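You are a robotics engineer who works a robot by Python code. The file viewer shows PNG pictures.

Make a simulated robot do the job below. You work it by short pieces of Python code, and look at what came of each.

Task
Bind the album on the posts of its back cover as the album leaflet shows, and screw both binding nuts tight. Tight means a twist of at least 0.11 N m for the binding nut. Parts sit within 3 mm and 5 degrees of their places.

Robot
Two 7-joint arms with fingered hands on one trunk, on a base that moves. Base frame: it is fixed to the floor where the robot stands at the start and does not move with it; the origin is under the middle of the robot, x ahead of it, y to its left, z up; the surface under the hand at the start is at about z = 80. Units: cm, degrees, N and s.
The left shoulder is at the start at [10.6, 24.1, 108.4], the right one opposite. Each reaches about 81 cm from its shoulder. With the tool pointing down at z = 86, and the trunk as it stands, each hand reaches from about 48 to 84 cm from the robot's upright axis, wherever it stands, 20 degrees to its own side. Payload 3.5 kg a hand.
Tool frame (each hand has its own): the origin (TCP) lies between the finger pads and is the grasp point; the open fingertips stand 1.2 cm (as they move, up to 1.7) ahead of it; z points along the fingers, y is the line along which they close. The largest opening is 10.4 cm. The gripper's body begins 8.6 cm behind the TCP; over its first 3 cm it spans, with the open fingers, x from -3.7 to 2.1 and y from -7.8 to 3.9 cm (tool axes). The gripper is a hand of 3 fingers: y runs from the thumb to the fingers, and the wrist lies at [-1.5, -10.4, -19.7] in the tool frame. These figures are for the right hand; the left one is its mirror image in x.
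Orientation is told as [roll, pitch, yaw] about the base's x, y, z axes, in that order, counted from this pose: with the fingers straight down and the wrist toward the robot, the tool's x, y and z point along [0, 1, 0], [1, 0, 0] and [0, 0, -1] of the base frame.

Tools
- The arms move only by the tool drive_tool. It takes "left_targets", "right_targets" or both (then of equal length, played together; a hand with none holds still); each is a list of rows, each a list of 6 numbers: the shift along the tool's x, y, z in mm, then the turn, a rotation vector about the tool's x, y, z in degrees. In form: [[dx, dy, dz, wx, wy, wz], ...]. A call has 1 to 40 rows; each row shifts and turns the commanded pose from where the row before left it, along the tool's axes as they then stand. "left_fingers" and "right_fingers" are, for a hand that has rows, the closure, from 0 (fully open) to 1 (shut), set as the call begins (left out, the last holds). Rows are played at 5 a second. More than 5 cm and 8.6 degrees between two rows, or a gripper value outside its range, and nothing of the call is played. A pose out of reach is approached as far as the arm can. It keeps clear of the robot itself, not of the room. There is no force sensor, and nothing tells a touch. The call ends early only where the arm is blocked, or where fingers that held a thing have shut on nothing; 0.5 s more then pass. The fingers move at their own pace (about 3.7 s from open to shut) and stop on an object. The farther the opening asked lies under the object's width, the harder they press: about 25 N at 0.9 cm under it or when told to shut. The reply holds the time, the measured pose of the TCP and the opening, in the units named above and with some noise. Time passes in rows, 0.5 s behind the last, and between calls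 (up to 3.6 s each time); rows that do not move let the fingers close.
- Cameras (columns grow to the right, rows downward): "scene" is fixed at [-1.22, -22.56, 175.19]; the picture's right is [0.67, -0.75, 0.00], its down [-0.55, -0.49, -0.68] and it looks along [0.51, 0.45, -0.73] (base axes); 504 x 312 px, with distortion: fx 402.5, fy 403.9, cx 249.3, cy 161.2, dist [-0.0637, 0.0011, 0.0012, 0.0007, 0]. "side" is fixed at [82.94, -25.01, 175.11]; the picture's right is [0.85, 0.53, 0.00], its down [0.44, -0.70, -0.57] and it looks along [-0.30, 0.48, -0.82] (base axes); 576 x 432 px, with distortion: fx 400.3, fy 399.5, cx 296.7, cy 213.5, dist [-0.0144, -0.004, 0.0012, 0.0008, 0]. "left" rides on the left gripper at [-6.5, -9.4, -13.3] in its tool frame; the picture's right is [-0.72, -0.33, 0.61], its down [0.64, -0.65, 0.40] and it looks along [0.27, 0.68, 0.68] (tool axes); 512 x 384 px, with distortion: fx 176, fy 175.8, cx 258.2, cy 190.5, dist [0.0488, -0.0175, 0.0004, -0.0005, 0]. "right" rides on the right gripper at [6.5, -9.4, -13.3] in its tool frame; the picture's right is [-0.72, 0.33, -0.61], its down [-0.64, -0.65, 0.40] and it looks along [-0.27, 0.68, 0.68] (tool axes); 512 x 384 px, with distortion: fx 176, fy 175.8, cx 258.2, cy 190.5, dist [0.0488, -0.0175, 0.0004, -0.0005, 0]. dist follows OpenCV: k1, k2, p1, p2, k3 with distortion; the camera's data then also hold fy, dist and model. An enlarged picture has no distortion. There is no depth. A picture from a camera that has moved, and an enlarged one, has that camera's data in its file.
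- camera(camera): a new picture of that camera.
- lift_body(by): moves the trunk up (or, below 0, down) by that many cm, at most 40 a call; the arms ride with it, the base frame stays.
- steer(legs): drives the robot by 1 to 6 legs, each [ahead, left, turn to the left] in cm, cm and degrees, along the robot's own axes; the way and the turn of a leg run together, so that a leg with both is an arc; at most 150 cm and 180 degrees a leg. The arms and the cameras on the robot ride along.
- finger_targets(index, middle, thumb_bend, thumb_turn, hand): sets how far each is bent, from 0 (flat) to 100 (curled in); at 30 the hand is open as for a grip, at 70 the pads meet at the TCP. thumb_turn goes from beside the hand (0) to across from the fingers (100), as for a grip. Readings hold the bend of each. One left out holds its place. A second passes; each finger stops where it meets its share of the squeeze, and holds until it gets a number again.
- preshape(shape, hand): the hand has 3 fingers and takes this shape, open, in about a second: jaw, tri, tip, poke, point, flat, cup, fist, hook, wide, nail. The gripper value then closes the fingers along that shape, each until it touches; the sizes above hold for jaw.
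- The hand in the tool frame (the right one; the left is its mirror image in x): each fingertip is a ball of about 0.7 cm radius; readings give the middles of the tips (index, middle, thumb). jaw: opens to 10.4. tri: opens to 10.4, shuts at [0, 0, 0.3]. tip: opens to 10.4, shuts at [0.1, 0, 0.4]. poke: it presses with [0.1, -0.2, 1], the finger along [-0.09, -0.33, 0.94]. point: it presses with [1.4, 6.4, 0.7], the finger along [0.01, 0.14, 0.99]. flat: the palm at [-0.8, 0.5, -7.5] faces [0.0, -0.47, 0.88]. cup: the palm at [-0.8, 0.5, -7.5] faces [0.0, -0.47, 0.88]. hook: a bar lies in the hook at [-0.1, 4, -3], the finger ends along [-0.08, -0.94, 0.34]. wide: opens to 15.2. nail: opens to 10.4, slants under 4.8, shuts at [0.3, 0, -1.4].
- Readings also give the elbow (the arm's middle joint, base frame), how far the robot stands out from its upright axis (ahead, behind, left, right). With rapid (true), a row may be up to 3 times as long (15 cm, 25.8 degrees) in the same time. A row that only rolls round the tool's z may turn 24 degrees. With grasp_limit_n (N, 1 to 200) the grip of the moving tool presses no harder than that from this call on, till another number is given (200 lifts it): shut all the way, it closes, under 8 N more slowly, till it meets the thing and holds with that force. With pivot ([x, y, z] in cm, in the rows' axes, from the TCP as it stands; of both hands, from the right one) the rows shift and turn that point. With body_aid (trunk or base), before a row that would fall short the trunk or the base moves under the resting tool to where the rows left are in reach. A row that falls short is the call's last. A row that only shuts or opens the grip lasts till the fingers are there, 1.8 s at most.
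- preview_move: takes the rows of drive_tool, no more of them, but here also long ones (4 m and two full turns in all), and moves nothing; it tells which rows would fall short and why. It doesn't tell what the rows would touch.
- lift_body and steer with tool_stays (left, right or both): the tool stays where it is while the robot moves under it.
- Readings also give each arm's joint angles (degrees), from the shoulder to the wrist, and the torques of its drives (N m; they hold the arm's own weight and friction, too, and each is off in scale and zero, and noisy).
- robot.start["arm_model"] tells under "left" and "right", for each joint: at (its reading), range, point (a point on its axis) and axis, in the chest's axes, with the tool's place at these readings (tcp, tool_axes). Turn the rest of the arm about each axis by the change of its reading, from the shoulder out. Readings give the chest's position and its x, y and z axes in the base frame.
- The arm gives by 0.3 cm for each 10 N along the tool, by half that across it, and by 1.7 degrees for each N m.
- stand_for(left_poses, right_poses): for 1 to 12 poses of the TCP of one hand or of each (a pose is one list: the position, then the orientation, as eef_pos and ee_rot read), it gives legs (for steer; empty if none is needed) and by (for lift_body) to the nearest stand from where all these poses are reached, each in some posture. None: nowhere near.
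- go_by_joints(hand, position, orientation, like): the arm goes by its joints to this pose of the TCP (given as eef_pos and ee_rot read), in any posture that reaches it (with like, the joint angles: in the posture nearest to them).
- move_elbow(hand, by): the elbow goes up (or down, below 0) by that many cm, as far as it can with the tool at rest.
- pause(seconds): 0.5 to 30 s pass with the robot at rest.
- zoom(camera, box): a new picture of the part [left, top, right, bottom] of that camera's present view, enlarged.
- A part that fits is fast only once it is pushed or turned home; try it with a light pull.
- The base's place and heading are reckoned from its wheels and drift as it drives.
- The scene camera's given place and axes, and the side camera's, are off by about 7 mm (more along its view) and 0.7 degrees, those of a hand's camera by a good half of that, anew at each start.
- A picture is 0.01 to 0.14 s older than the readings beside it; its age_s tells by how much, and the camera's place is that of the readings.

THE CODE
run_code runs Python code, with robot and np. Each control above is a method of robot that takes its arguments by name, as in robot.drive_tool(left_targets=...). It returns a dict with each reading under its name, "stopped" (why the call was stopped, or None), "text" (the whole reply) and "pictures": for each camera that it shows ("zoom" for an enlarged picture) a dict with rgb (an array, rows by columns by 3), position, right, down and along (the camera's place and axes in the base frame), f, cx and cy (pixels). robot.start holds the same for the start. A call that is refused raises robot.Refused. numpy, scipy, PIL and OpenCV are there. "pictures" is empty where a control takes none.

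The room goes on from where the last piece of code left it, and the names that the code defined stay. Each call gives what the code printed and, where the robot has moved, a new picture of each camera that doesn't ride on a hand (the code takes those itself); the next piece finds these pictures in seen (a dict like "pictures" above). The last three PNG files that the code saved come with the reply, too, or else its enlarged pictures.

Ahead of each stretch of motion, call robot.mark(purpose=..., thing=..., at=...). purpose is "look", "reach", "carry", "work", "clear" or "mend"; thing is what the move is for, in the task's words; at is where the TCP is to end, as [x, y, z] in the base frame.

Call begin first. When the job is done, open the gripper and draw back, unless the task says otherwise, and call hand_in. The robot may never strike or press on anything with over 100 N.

Request:
begin()

```text
The code runs in /workdir/runs/start0.
clock: 0.0
left_eef_pos: [41.54, 33.11, 106.02]
left_ee_rot: [0.0, 0.0, 0.0]
left_finger_gap: 10.37
left_shape: jaw
left_bend: [30.0, 30.0, 30.0, 97.0]
left_fingertips: [[-0.59, 5.8, 0.26], [1.08, 5.99, 0.34], [0.02, -5.91, 0.24]]
left_joint angles: [76.1, 67.0, -11.6, 132.2, 84.0, -115.0, 48.3]
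left_joint torques: [6.95, 2.88, 2.4, -1.35, -0.26, 0.45, -0.02]
left_elbow: [22.8, 51.56, 105.06]
right_eef_pos: [46.91, -5.43, 121.2]
right_ee_rot: [0.0, 0.0, 0.1]
right_finger_gap: 10.36
right_shape: jaw
right_bend: [30.0, 30.0, 30.0, 97.0]
right_fingertips: [[0.62, 5.73, 0.28], [-1.07, 5.91, 0.44], [-0.07, -5.88, 0.22]]
right_joint angles: [136.0, 16.6, -63.4, 90.7, 85.1, -115.2, 71.8]
right_joint torques: [11.85, 0.27, 4.5, -1.75, -0.53, 0.34, -0.11]
right_elbow: [34.87, -30.35, 125.1]
trunk travel left (down, up): [-18.3, 57.1]
robot x, y, heading: [0.07, 0.02, 0.2]
stands out: [54.5, 24.0, 59.2, 37.3]
chest position: [8.71, -0.14, 108.95]
chest axes: [[0.9707, 0.0, -0.2402], [0.0, 1.0, 0.0], [0.2402, 0.0, 0.9707]]
at 0 s; pictures: scene, side
```

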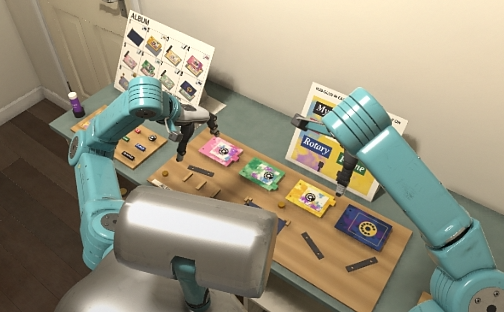

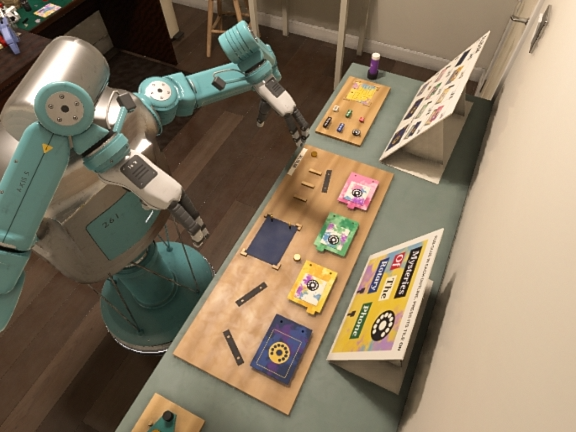

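```python
from PIL import Image
import json
def save(p,name,scale=1):
    im=Image.fromarray(np.asarray(p['rgb']).astype(np.uint8))
    if scale!=1: im=im.resize((int(im.width*scale),int(im.height*scale)),Image.LANCZOS)
    im.save(name)
print(robot.start.keys())
print(robot.start['arm_model'])
r=robot.zoom(camera='scene',box=[105,0,225,115]); p=r['pictures']['zoom']; print(p['rgb'].shape,{k:v for k,v in p.items() if k!='rgb'}); save(p,'a.png')
r=robot.zoom(camera='side',box=[210,130,410,300]); p=r['pictures']['zoom']; save(p,'b.png')
r=robot.zoom(camera='side',box=[170,250,370,420]); p=r['pictures']['zoom']; save(p,'c.png')
```

```text
dict_keys(['stopped', 'text', 'clock', 'left_eef_pos', 'left_ee_rot', 'left_finger_gap', 'left_shape', 'left_bend', 'left_fingertips', 'left_joint angles', 'left_joint torques', 'left_elbow', 'right_eef_pos', 'right_ee_rot', 'right_finger_gap', 'right_shape', 'right_bend', 'right_fingertips', 'right_joint angles', 'right_joint torques', 'right_elbow', 'trunk travel left (down, up)', 'robot x, y, heading', 'stands out', 'chest position', 'chest axes', 'pictures', 'arm_model'])
{'left': {'at': [76.06, 66.96, -11.55, 132.2, 84.01, -115.02, 48.26], 'range': [[-66.0, 170.0], [-23.0, 147.0], [-147.0, 147.0], [2.0, 144.0], [-164.0, 164.0], [-115.0, 115.0], [-172.0, 172.0]], 'point': [[2.0, 17.35, 0.0], [2.0, 24.05, 0.0], [5.44, 32.38, -0.85], [14.65, 51.58, -0.24], [16.72, 47.36, 7.86], [17.71, 34.56, 21.77], [21.98, 34.56, 18.3]], 'axis': [[0.0, -1.0, 0.0], [0.2409, 0.0, 0.9706], [-0.3798, -0.9202, 0.0943], [0.8268, -0.3834, -0.4116], [-0.0522, 0.6762, -0.7349], [-0.4707, -0.6657, -0.5791], [-0.776, 0.0, 0.6308]], 'slides': [False, False, False, False, False, False, False], 'tcp': [32.59, 33.05, 5.13], 'tool_axes': [[0.0, 1.0, 0.0001], [0.9707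, 0.0, 0.2401], [0.2401, 0.0001, -0.9707]]}, 'right': {'at': [135.99, 16.58, -63.42, 90.66, 85.11, -115.16, 71.83], 'range': [[-66.0, 170.0], [-23.0, 147.0], [-147.0, 147.0], [2.0, 144.0], [-164.0, 164.0], [-115.0, 115.0], [-172.0, 172.0]], 'point': [[2.0, -17.35, 0.0], [2.0, -24.05, 0.0], [8.02, -26.63, 6.24], [21.67, -30.2, 22.21], [22.22, -23.32, 28.54], [19.34, -7.04, 37.75], [23.6, -7.04, 34.28]], 'axis': [[0.0, -1.0, 0.0], [0.7193, 0.0, -0.6947], [0.6658, -0.2853, 0.6894], [-0.7319, -0.4289, 0.5294], [-0.1523, 0.8603, 0.4865], [0.5993, -0.311, 0.7376], [0.7761, -0.0003, -0.6306]], 'slides': [False, False, False, False, False, False, False], 'tcp': [34.21, -5.54, 21.11], 'tool_axes': [[-0.0003, 1.0, -0.0008], [0.9707, 0.0005, 0.2403], [0.2403, -0.0007, -0.9707]]}}
(313, 504, 3) {'position': array([ -1.22, -22.56, 175.19]), 'right': array([ 0.6665, -0.7455,  0.    ]), 'down': array([-0.5466, -0.4886, -0.6801]), 'along': array([ 0.507 ,  0.4533, -0.7331]), 'f': 1065.4, 'cx': 479.2, 'cy': 434.4, 'age_s': 0.08}
at 0 s; pictures: a.png, b.png, c.png
```

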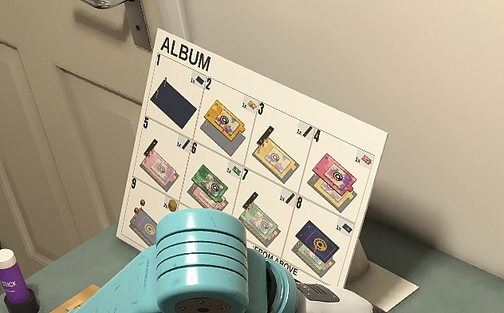

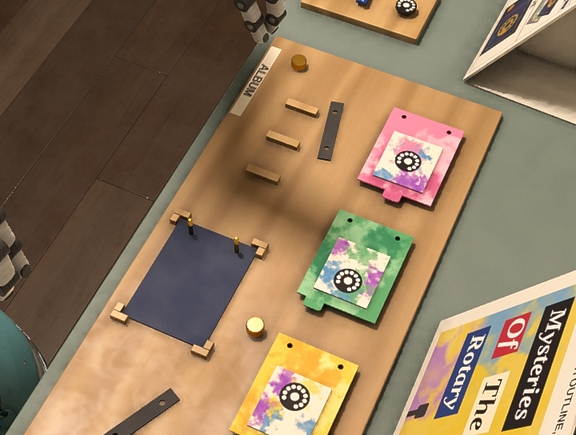

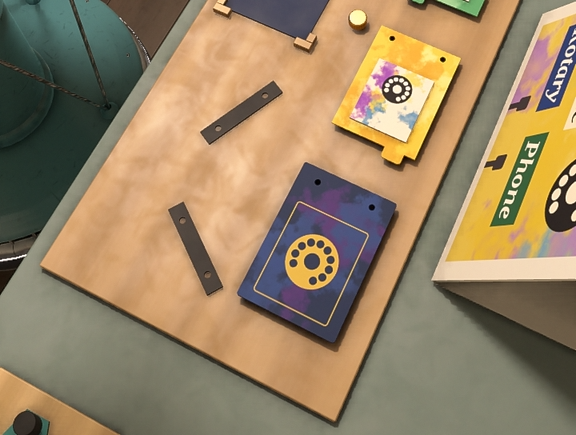

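```python
r=robot.zoom(camera='scene',box=[120,10,180,65]); p=r['pictures']['zoom']; save(p,'a.png',2)
r=robot.zoom(camera='scene',box=[155,30,220,80]); p=r['pictures']['zoom']; save(p,'b.png',2)
r=robot.zoom(camera='scene',box=[110,45,205,105]); p=r['pictures']['zoom']; save(p,'c.png',2)
```

```text
at 0 s; pictures: a.png, b.png, c.png
```

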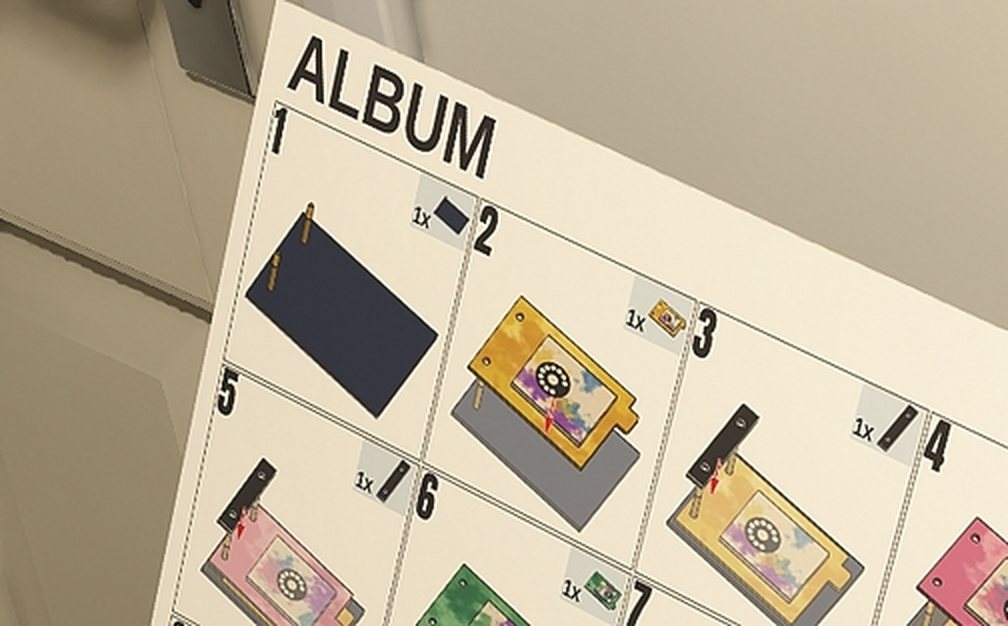

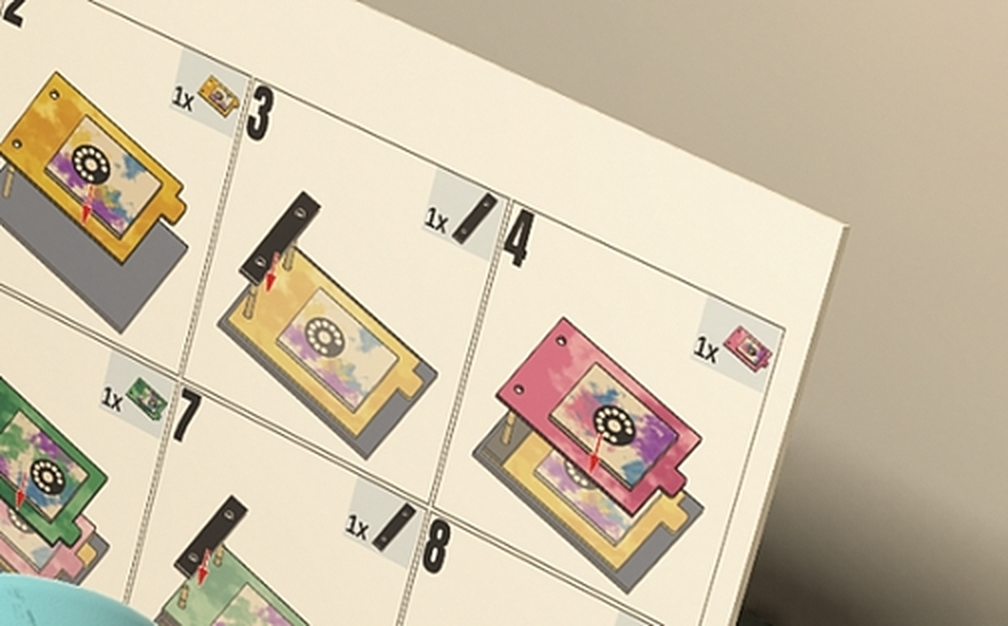

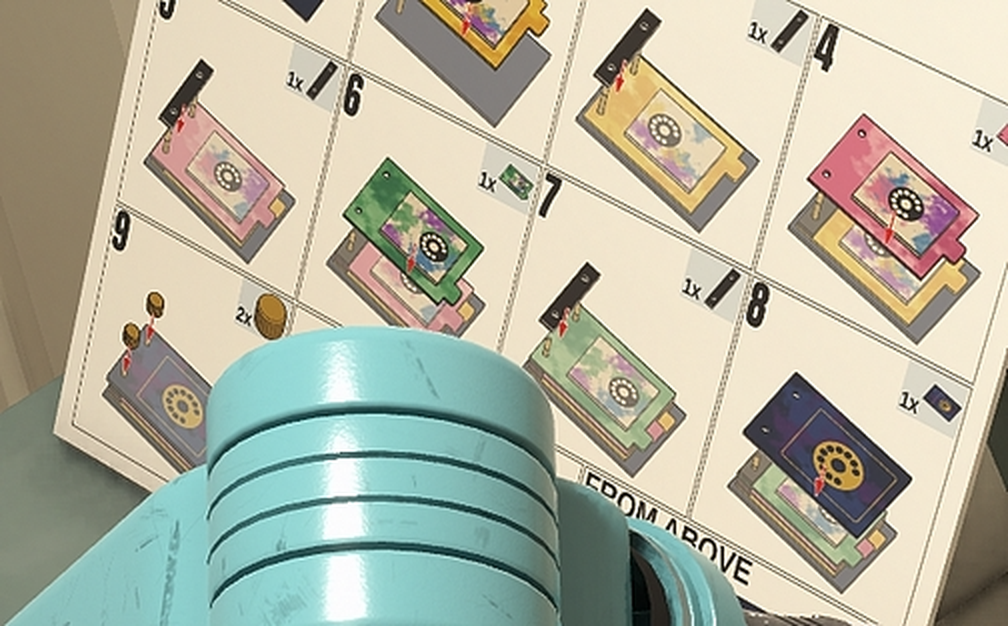

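```python
r=robot.camera(camera='left'); p=r['pictures']['left']; save(p,'a.png',2);print({k:v for k,v in p.items() if k!='rgb'})
r=robot.camera(camera='right'); p=r['pictures']['right']; save(p,'b.png',2);print({k:v for k,v in p.items() if k!='rgb'})
r=robot.zoom(camera='side',box=[370,25,500,175]); p=r['pictures']['zoom']; save(p,'c.png',2)
```

```text
{'position': array([ 32.07,  26.48, 119.34]), 'right': array([-0.3277, -0.7188, -0.6131]), 'down': array([-0.651 ,  0.6421, -0.4048]), 'along': array([ 0.6847,  0.2664, -0.6784]), 'f': 176.0, 'cx': 258.2, 'cy': 190.5, 'fy': 175.8, 'dist': array([ 0.0488, -0.0175,  0.0004, -0.0005,  0.    ]), 'model': 'radial', 'age_s': 0.03}
{'position': array([ 37.52,   0.98, 134.32]), 'right': array([ 0.3277, -0.7185,  0.6135]), 'down': array([-0.652 , -0.6419, -0.4035]), 'along': array([ 0.6838, -0.2679, -0.6788]), 'f': 176.0, 'cx': 258.2, 'cy': 190.5, 'fy': 175.8, 'dist': array([ 0.0488, -0.0175,  0.0004, -0.0005,  0.    ]), 'model': 'radial', 'age_s': 0.03}
at 0 s; pictures: a.png, b.png, c.png
```

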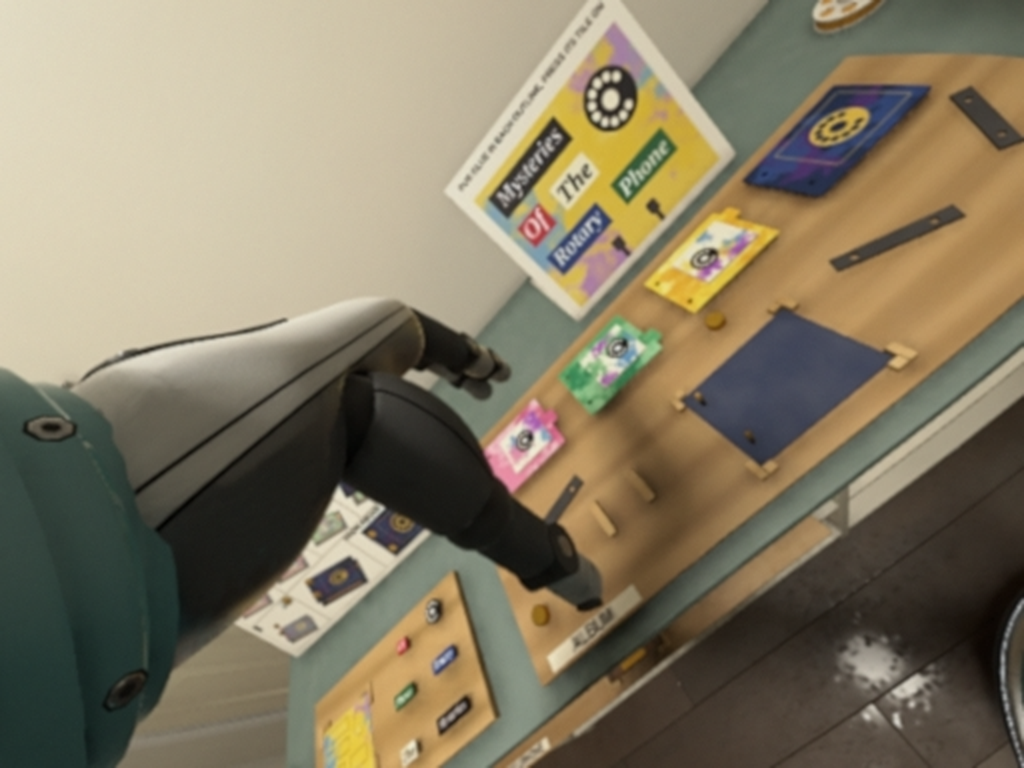

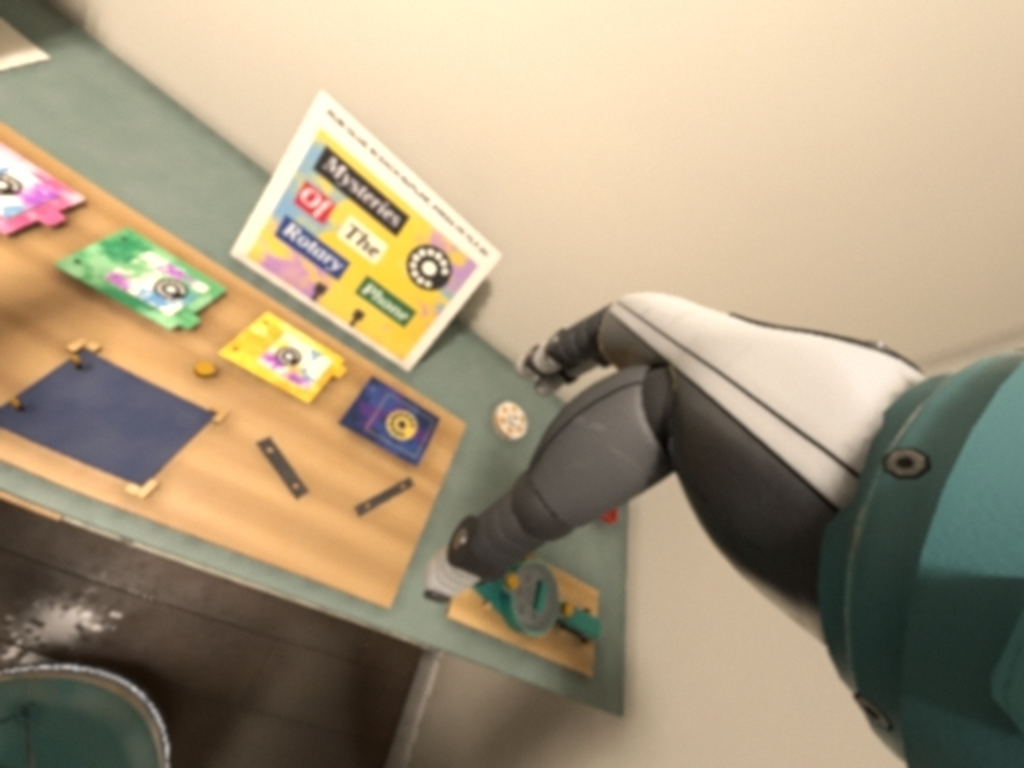

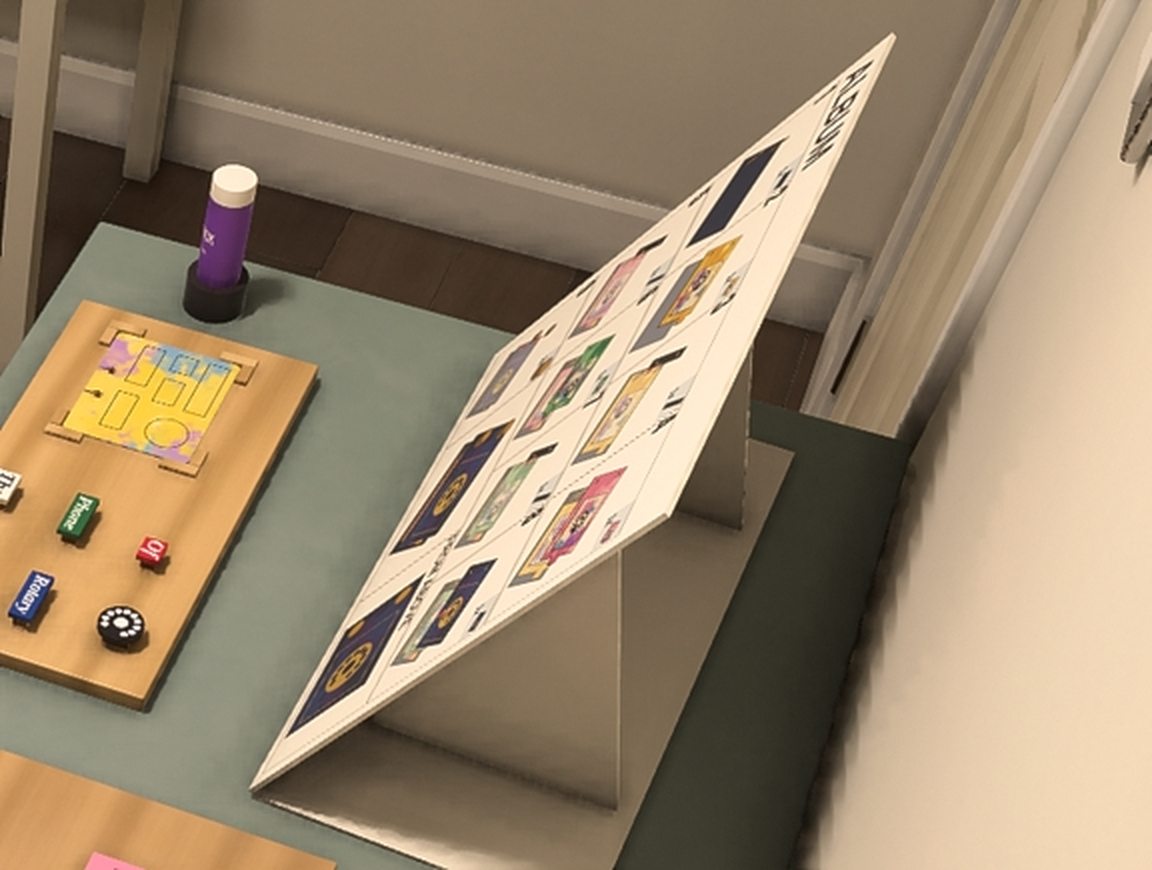

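```python
def Z(cam,box,name=None,scale=2):
    r=robot.zoom(camera=cam,box=box); p=r['pictures']['zoom']
    if name: save(p,name,scale)
    return p
pA=Z('side',[235,205,315,275],'a.png')
pB=Z('side',[285,140,385,220],'b.png')
pC=Z('left',[110,230,230,330],'c.png')
for p in (pA,pB,pC): print(p['rgb'].shape,{k:v for k,v in p.items() if k!='rgb'})
```

```text
(435, 576, 3) {'position': array([ 82.94, -25.01, 175.11]), 'right': array([0.8478, 0.5302, 0.    ]), 'down': array([ 0.4366, -0.6981, -0.5675]), 'along': array([-0.3009,  0.4811, -0.8234]), 'f': 2483.4, 'cx': 422.7, 'cy': 52.7, 'age_s': 0.049}
(435, 576, 3) {'position': array([ 82.94, -25.01, 175.11]), 'right': array([0.8478, 0.5302, 0.    ]), 'down': array([ 0.4366, -0.6981, -0.5675]), 'along': array([-0.3009,  0.4811, -0.8234]), 'f': 2170.7, 'cx': 80.1, 'cy': 399.9, 'age_s': 0.049}
(384, 512, 3) {'position': array([ 32.07,  26.48, 119.34]), 'right': array([-0.3277, -0.7188, -0.6131]), 'down': array([-0.651 ,  0.6421, -0.4048]), 'along': array([ 0.6847,  0.2664, -0.6784]), 'f': 691.0, 'cx': 593.0, 'cy': -151.3, 'age_s': 0.03}
at 0 s; pictures: a.png, b.png, c.png
```

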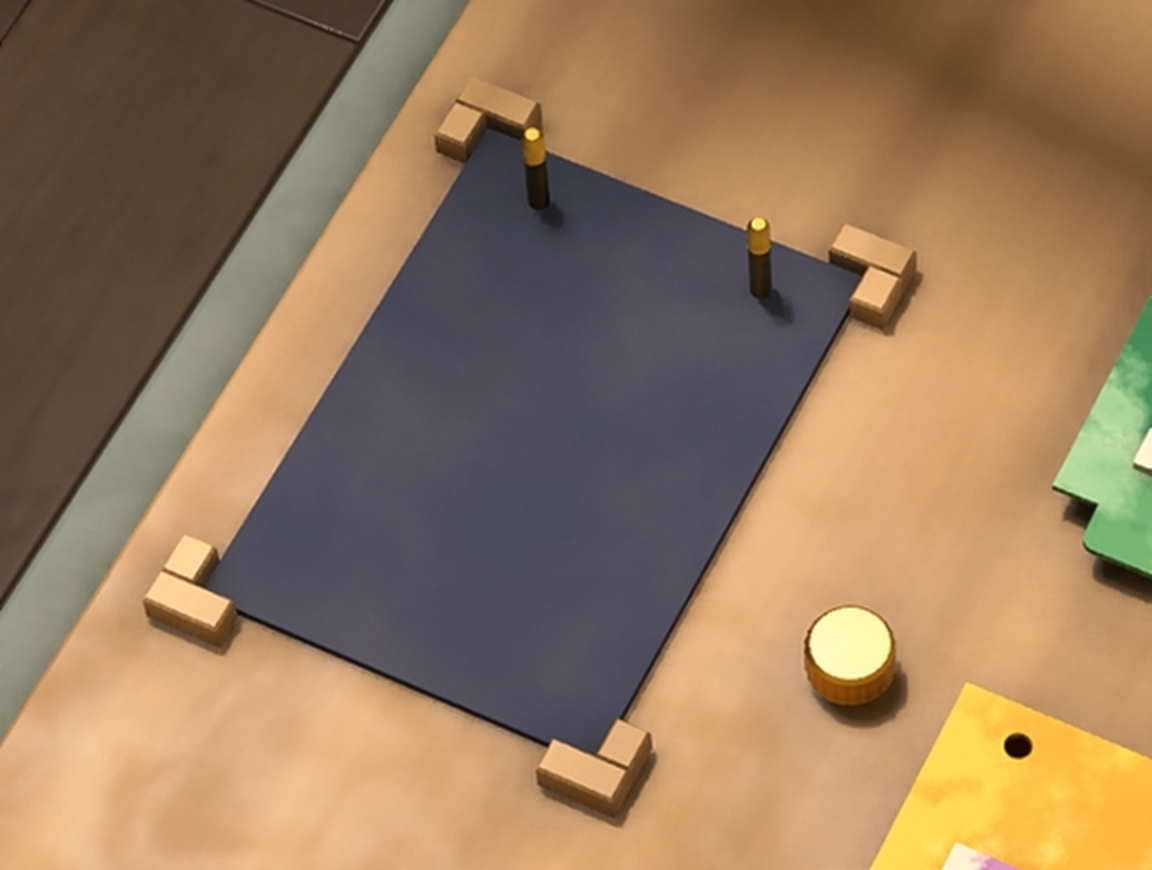

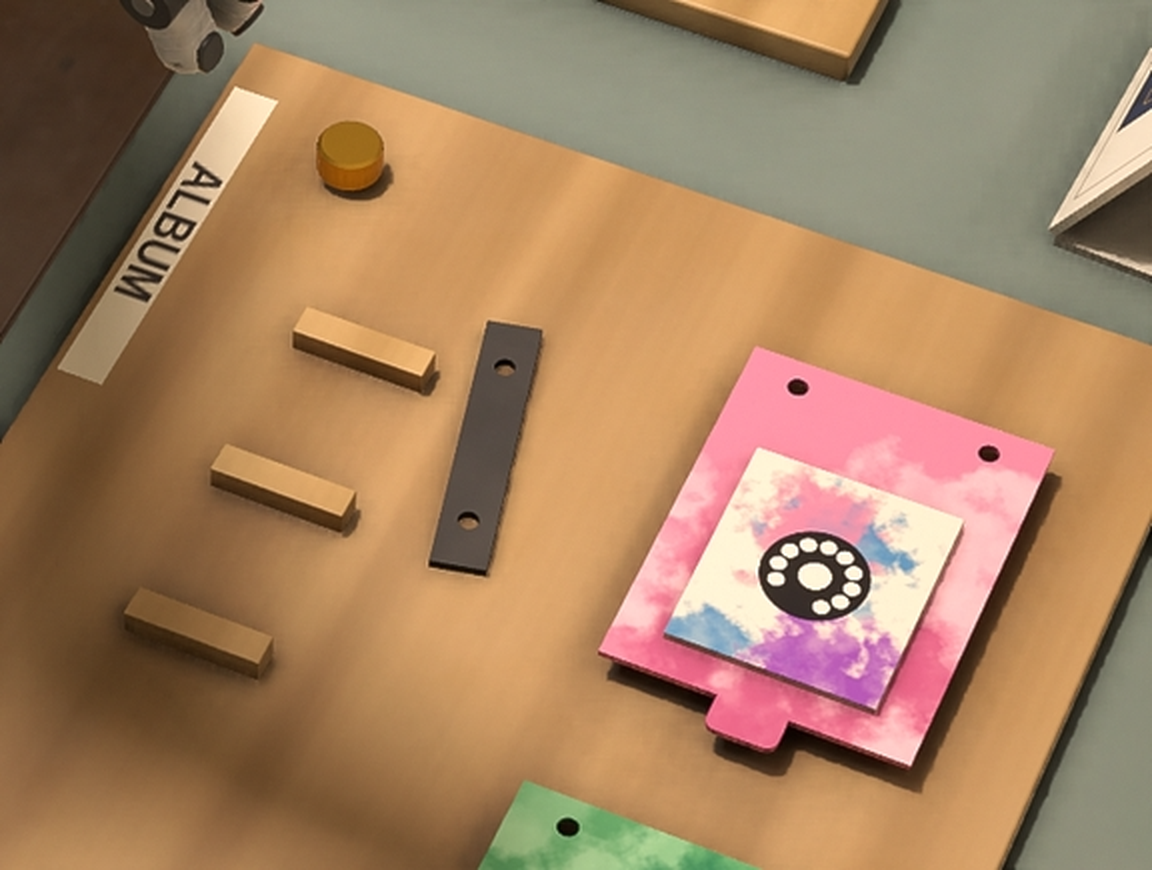

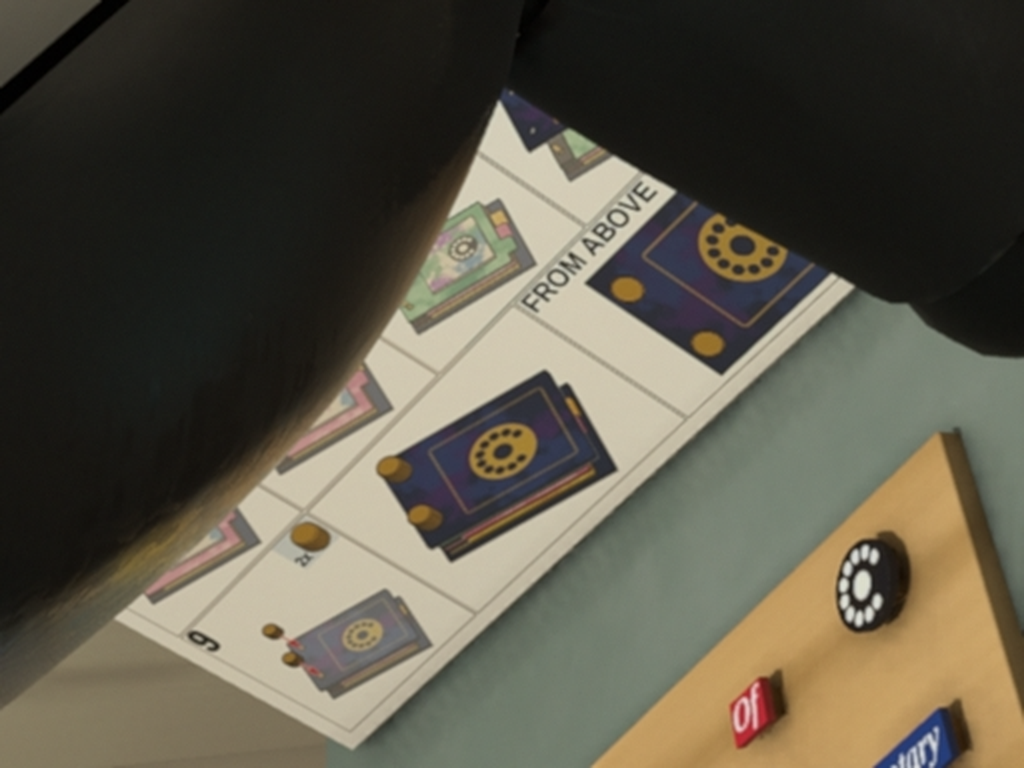

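```python
pD=Z('side',[295,205,391,277],'a.png')
pE=Z('side',[265,250,361,322],'b.png')
pF=Z('side',[230,310,326,390],'c.png')
for p in (pD,pE,pF): print(p['rgb'].shape,{k:v for k,v in p.items() if k in('f','cx','cy')})
```

```text
(435, 576, 3) {'f': 2401.8, 'cx': 10.0, 'cy': 52.3}
(435, 576, 3) {'f': 2399.6, 'cx': 190.2, 'cy': -217.9}
(435, 576, 3) {'f': 2163.9, 'cx': 389.7, 'cy': -522.7}
at 0 s; pictures: a.png, b.png, c.png
```

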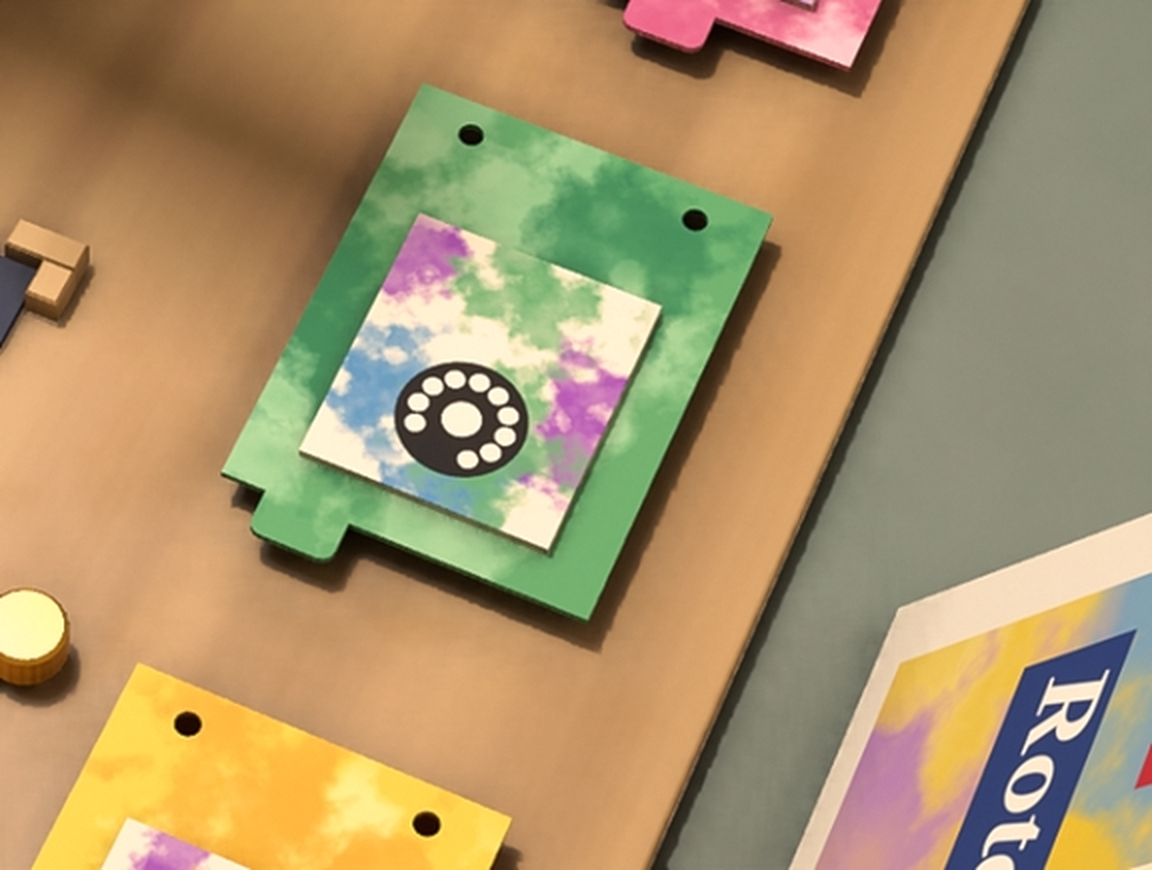

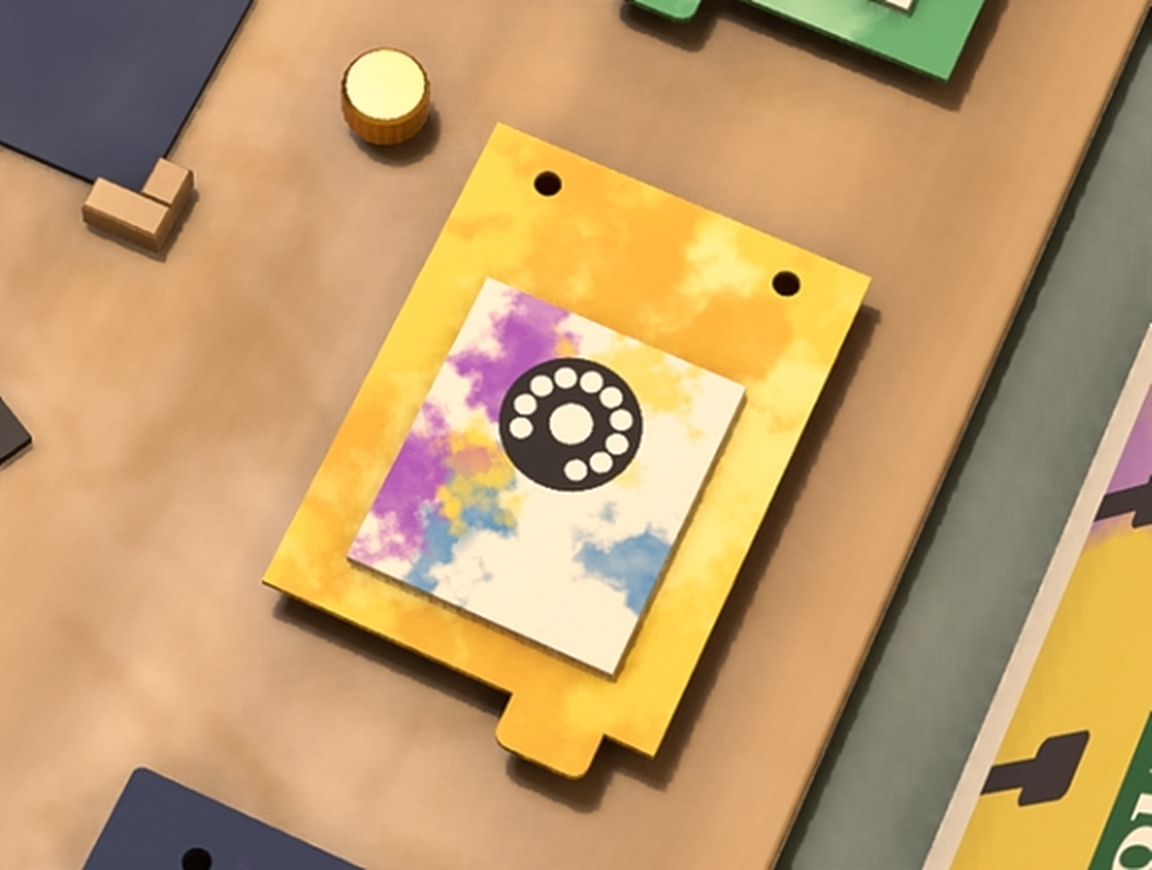

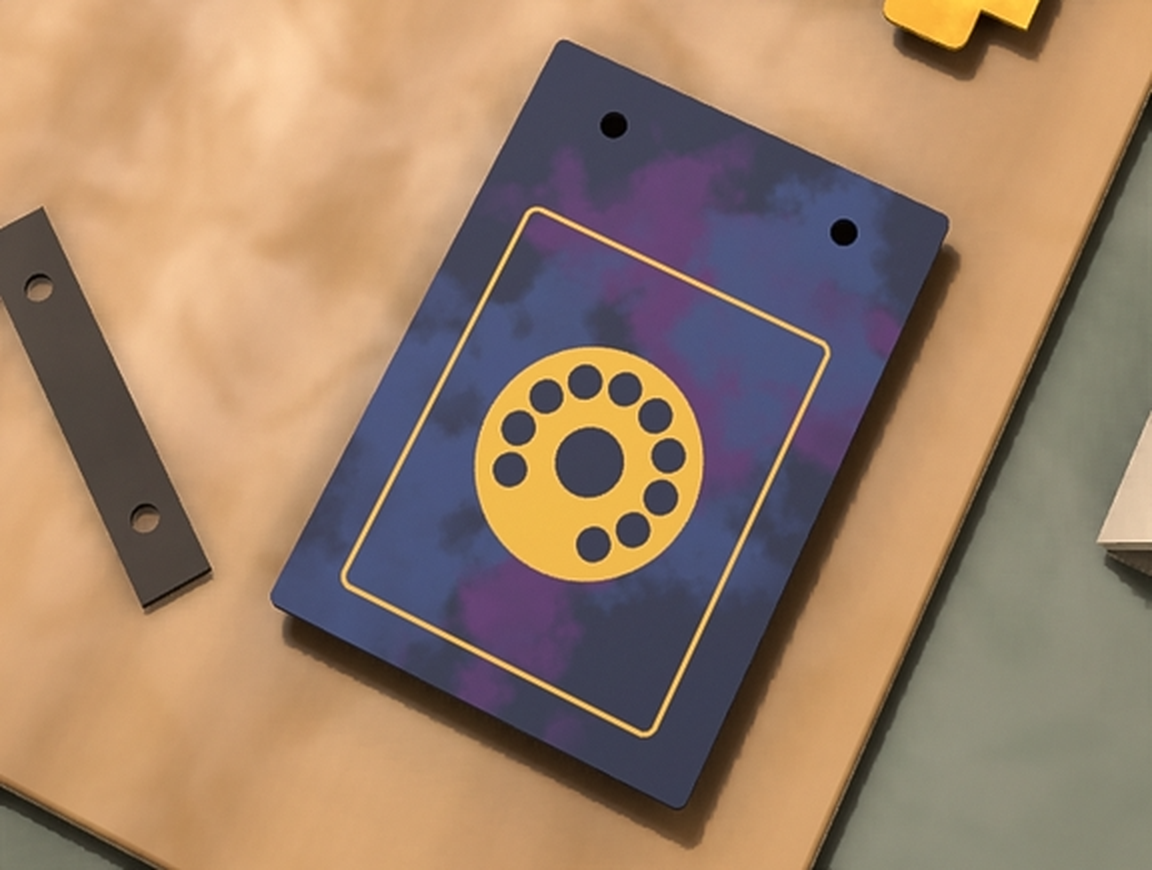

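```python
sA=Z('scene',[170,130,254,182],'a.png')
sB=Z('scene',[235,150,345,218],'b.png')
sC=Z('scene',[295,200,405,275],'c.png')
for p in (sA,sB,sC): print(p['rgb'].shape,{k:v for k,v in p.items() if k in('f','cx','cy')})
```

```text
(313, 504, 3) {'f': 2407.2, 'cx': 475.7, 'cy': 187.7}
(313, 504, 3) {'f': 1837.6, 'cx': 65.2, 'cy': 52.2}
(313, 504, 3) {'f': 1652.6, 'cx': -166.1, 'cy': -159.0}
at 0 s; pictures: a.png, b.png, c.png
```

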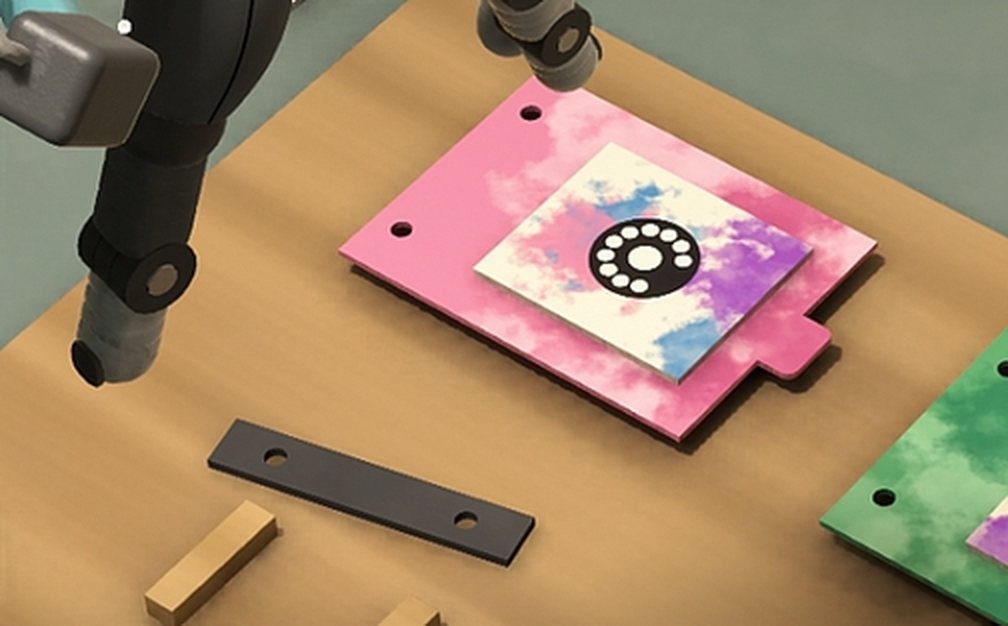

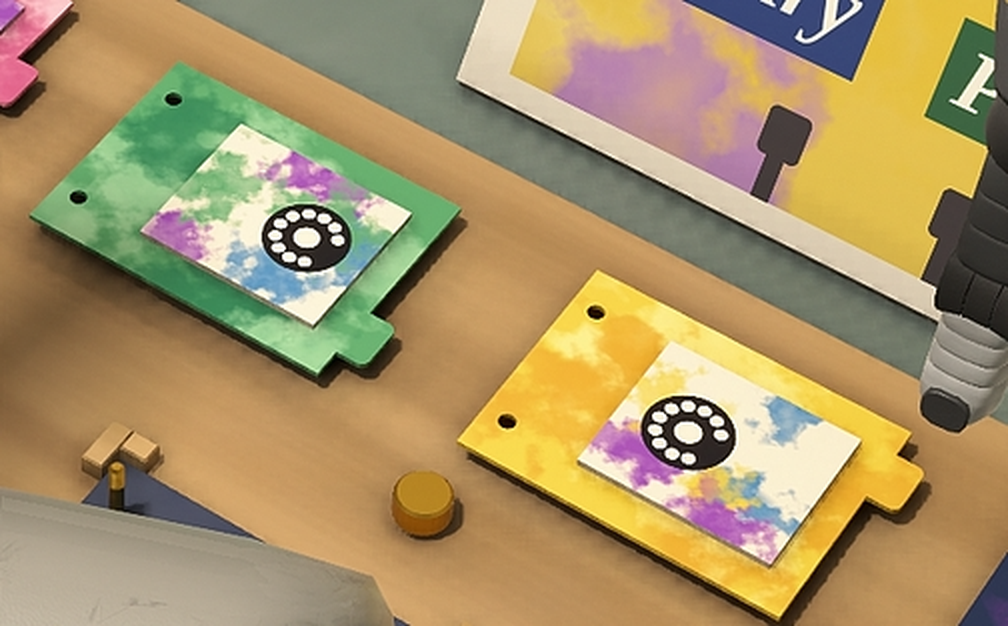

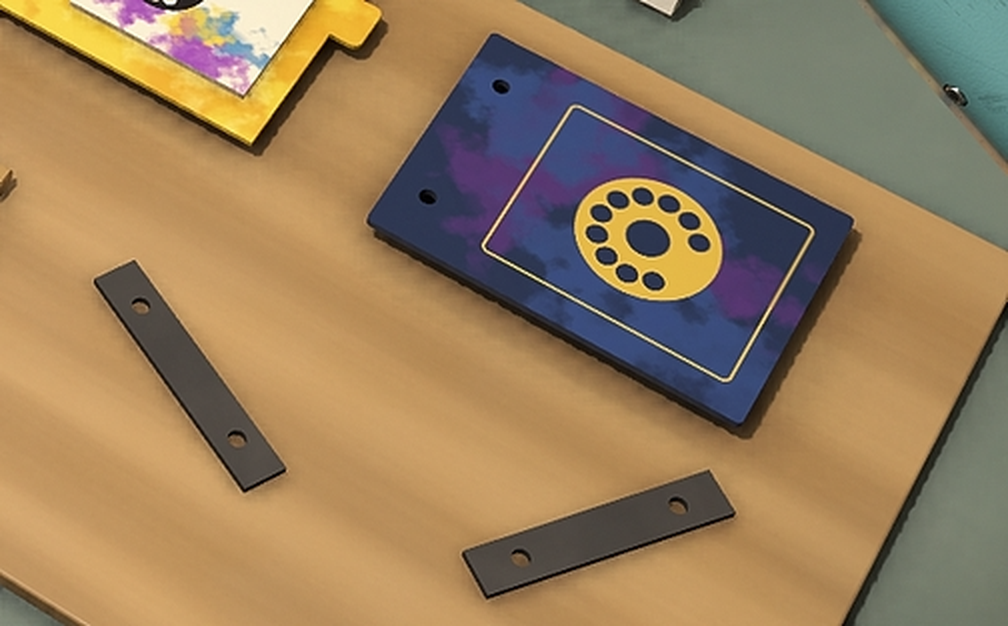

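```python
pG=Z('side',[210,275,306,372],'a.png')
lA=Z('left',[325,140,465,245],'b.png')
rA=Z('right',[0,140,140,255],'c.png')
for p in (pG,lA,rA): print(p['rgb'].shape,{k:v for k,v in p.items() if k!='rgb'})
```

```text
(435, 576, 3) {'position': array([ 82.94, -25.01, 175.11]), 'right': array([0.8478, 0.5302, 0.    ]), 'down': array([ 0.4366, -0.6981, -0.5675]), 'along': array([-0.3009,  0.4811, -0.8234]), 'f': 1788.0, 'cx': 461.5, 'cy': -275.5, 'age_s': 0.049}
(384, 512, 3) {'position': array([ 32.07,  26.48, 119.34]), 'right': array([-0.3277, -0.7188, -0.6131]), 'down': array([-0.651 ,  0.6421, -0.4048]), 'along': array([ 0.6847,  0.2664, -0.6784]), 'f': 649.4, 'cx': -235.9, 'cy': 184.7, 'age_s': 0.03}
(384, 512, 3) {'position': array([ 37.52,   0.98, 134.32]), 'right': array([ 0.3277, -0.7185,  0.6135]), 'down': array([-0.652 , -0.6419, -0.4035]), 'along': array([ 0.6838, -0.2679, -0.6788]), 'f': 599.8, 'cx': 881.8, 'cy': 168.9, 'age_s': 0.03}
at 0 s; pictures: a.png, b.png, c.png
```

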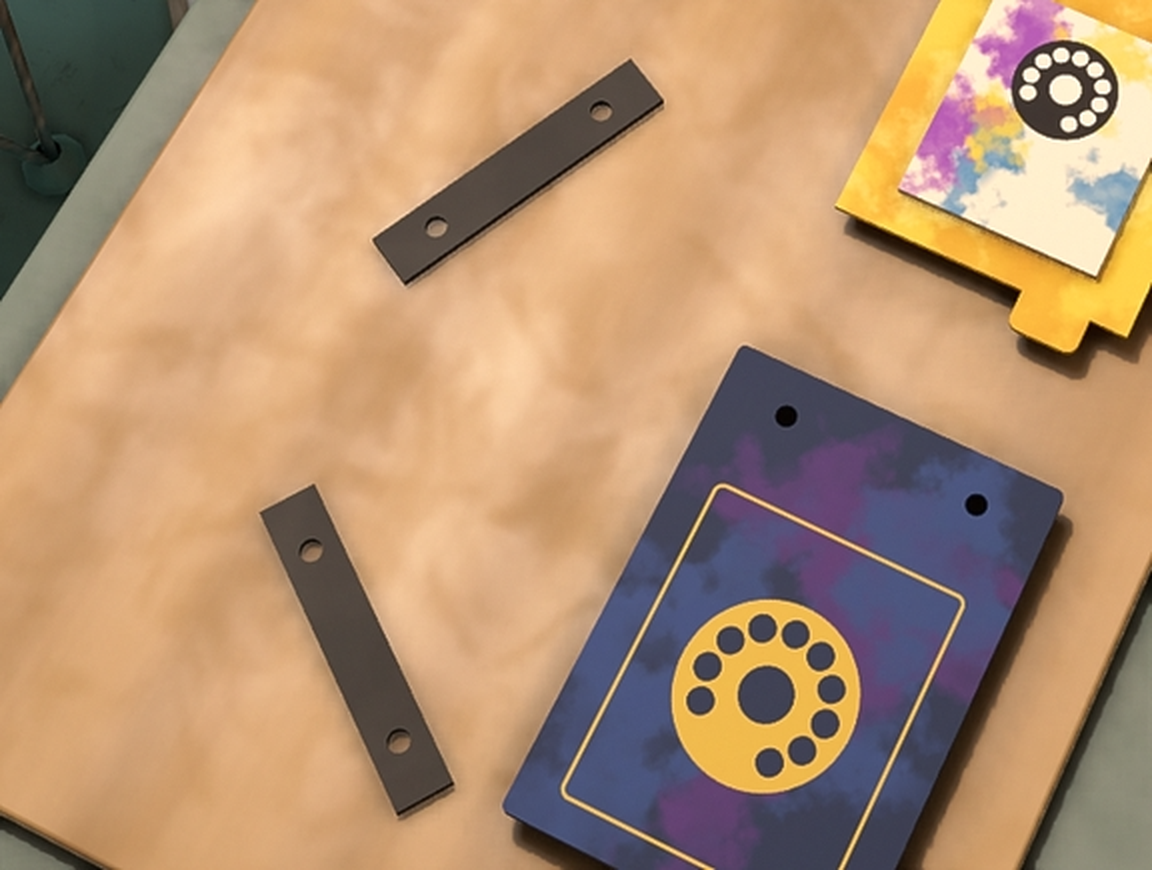

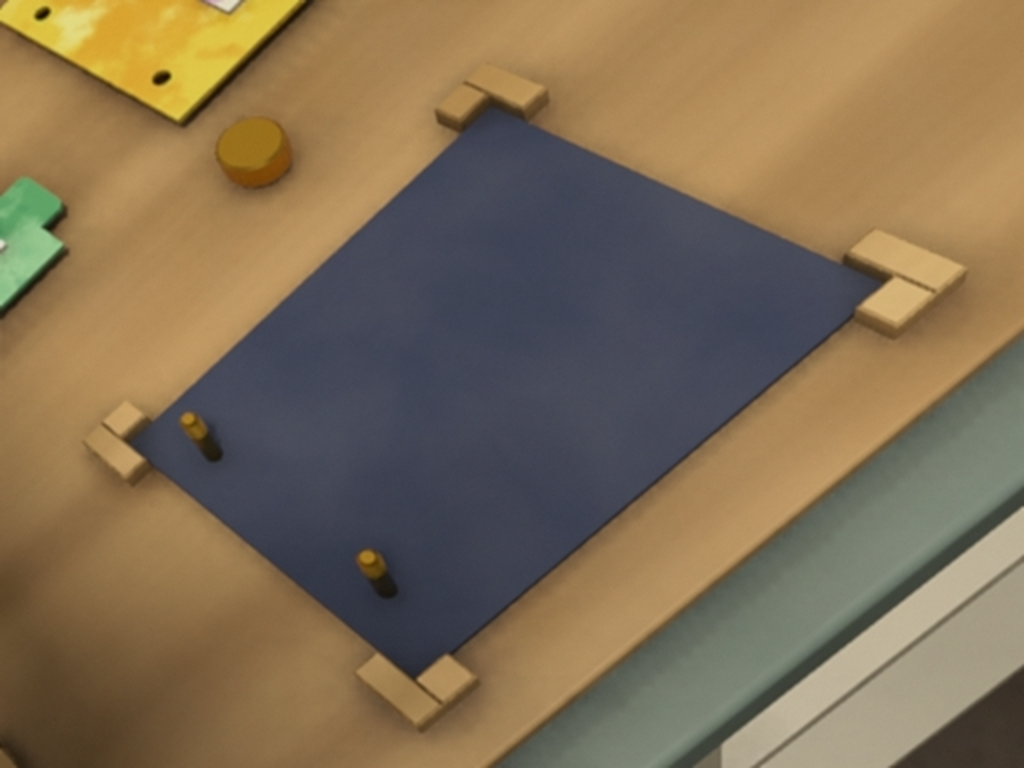

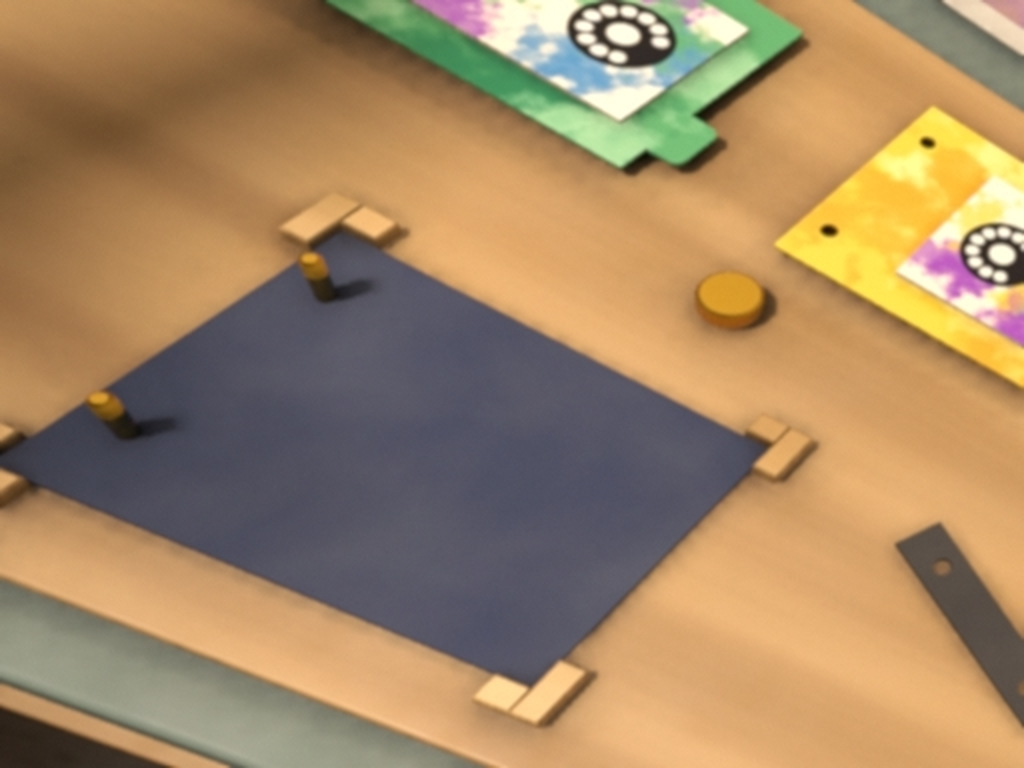

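```python
lB=Z('left',[365,30,512,145],'a.png')
lC=Z('left',[235,145,375,275],'b.png')
rB=Z('right',[100,150,240,265],'c.png')
```

```text
at 0 s; pictures: a.png, b.png, c.png
```

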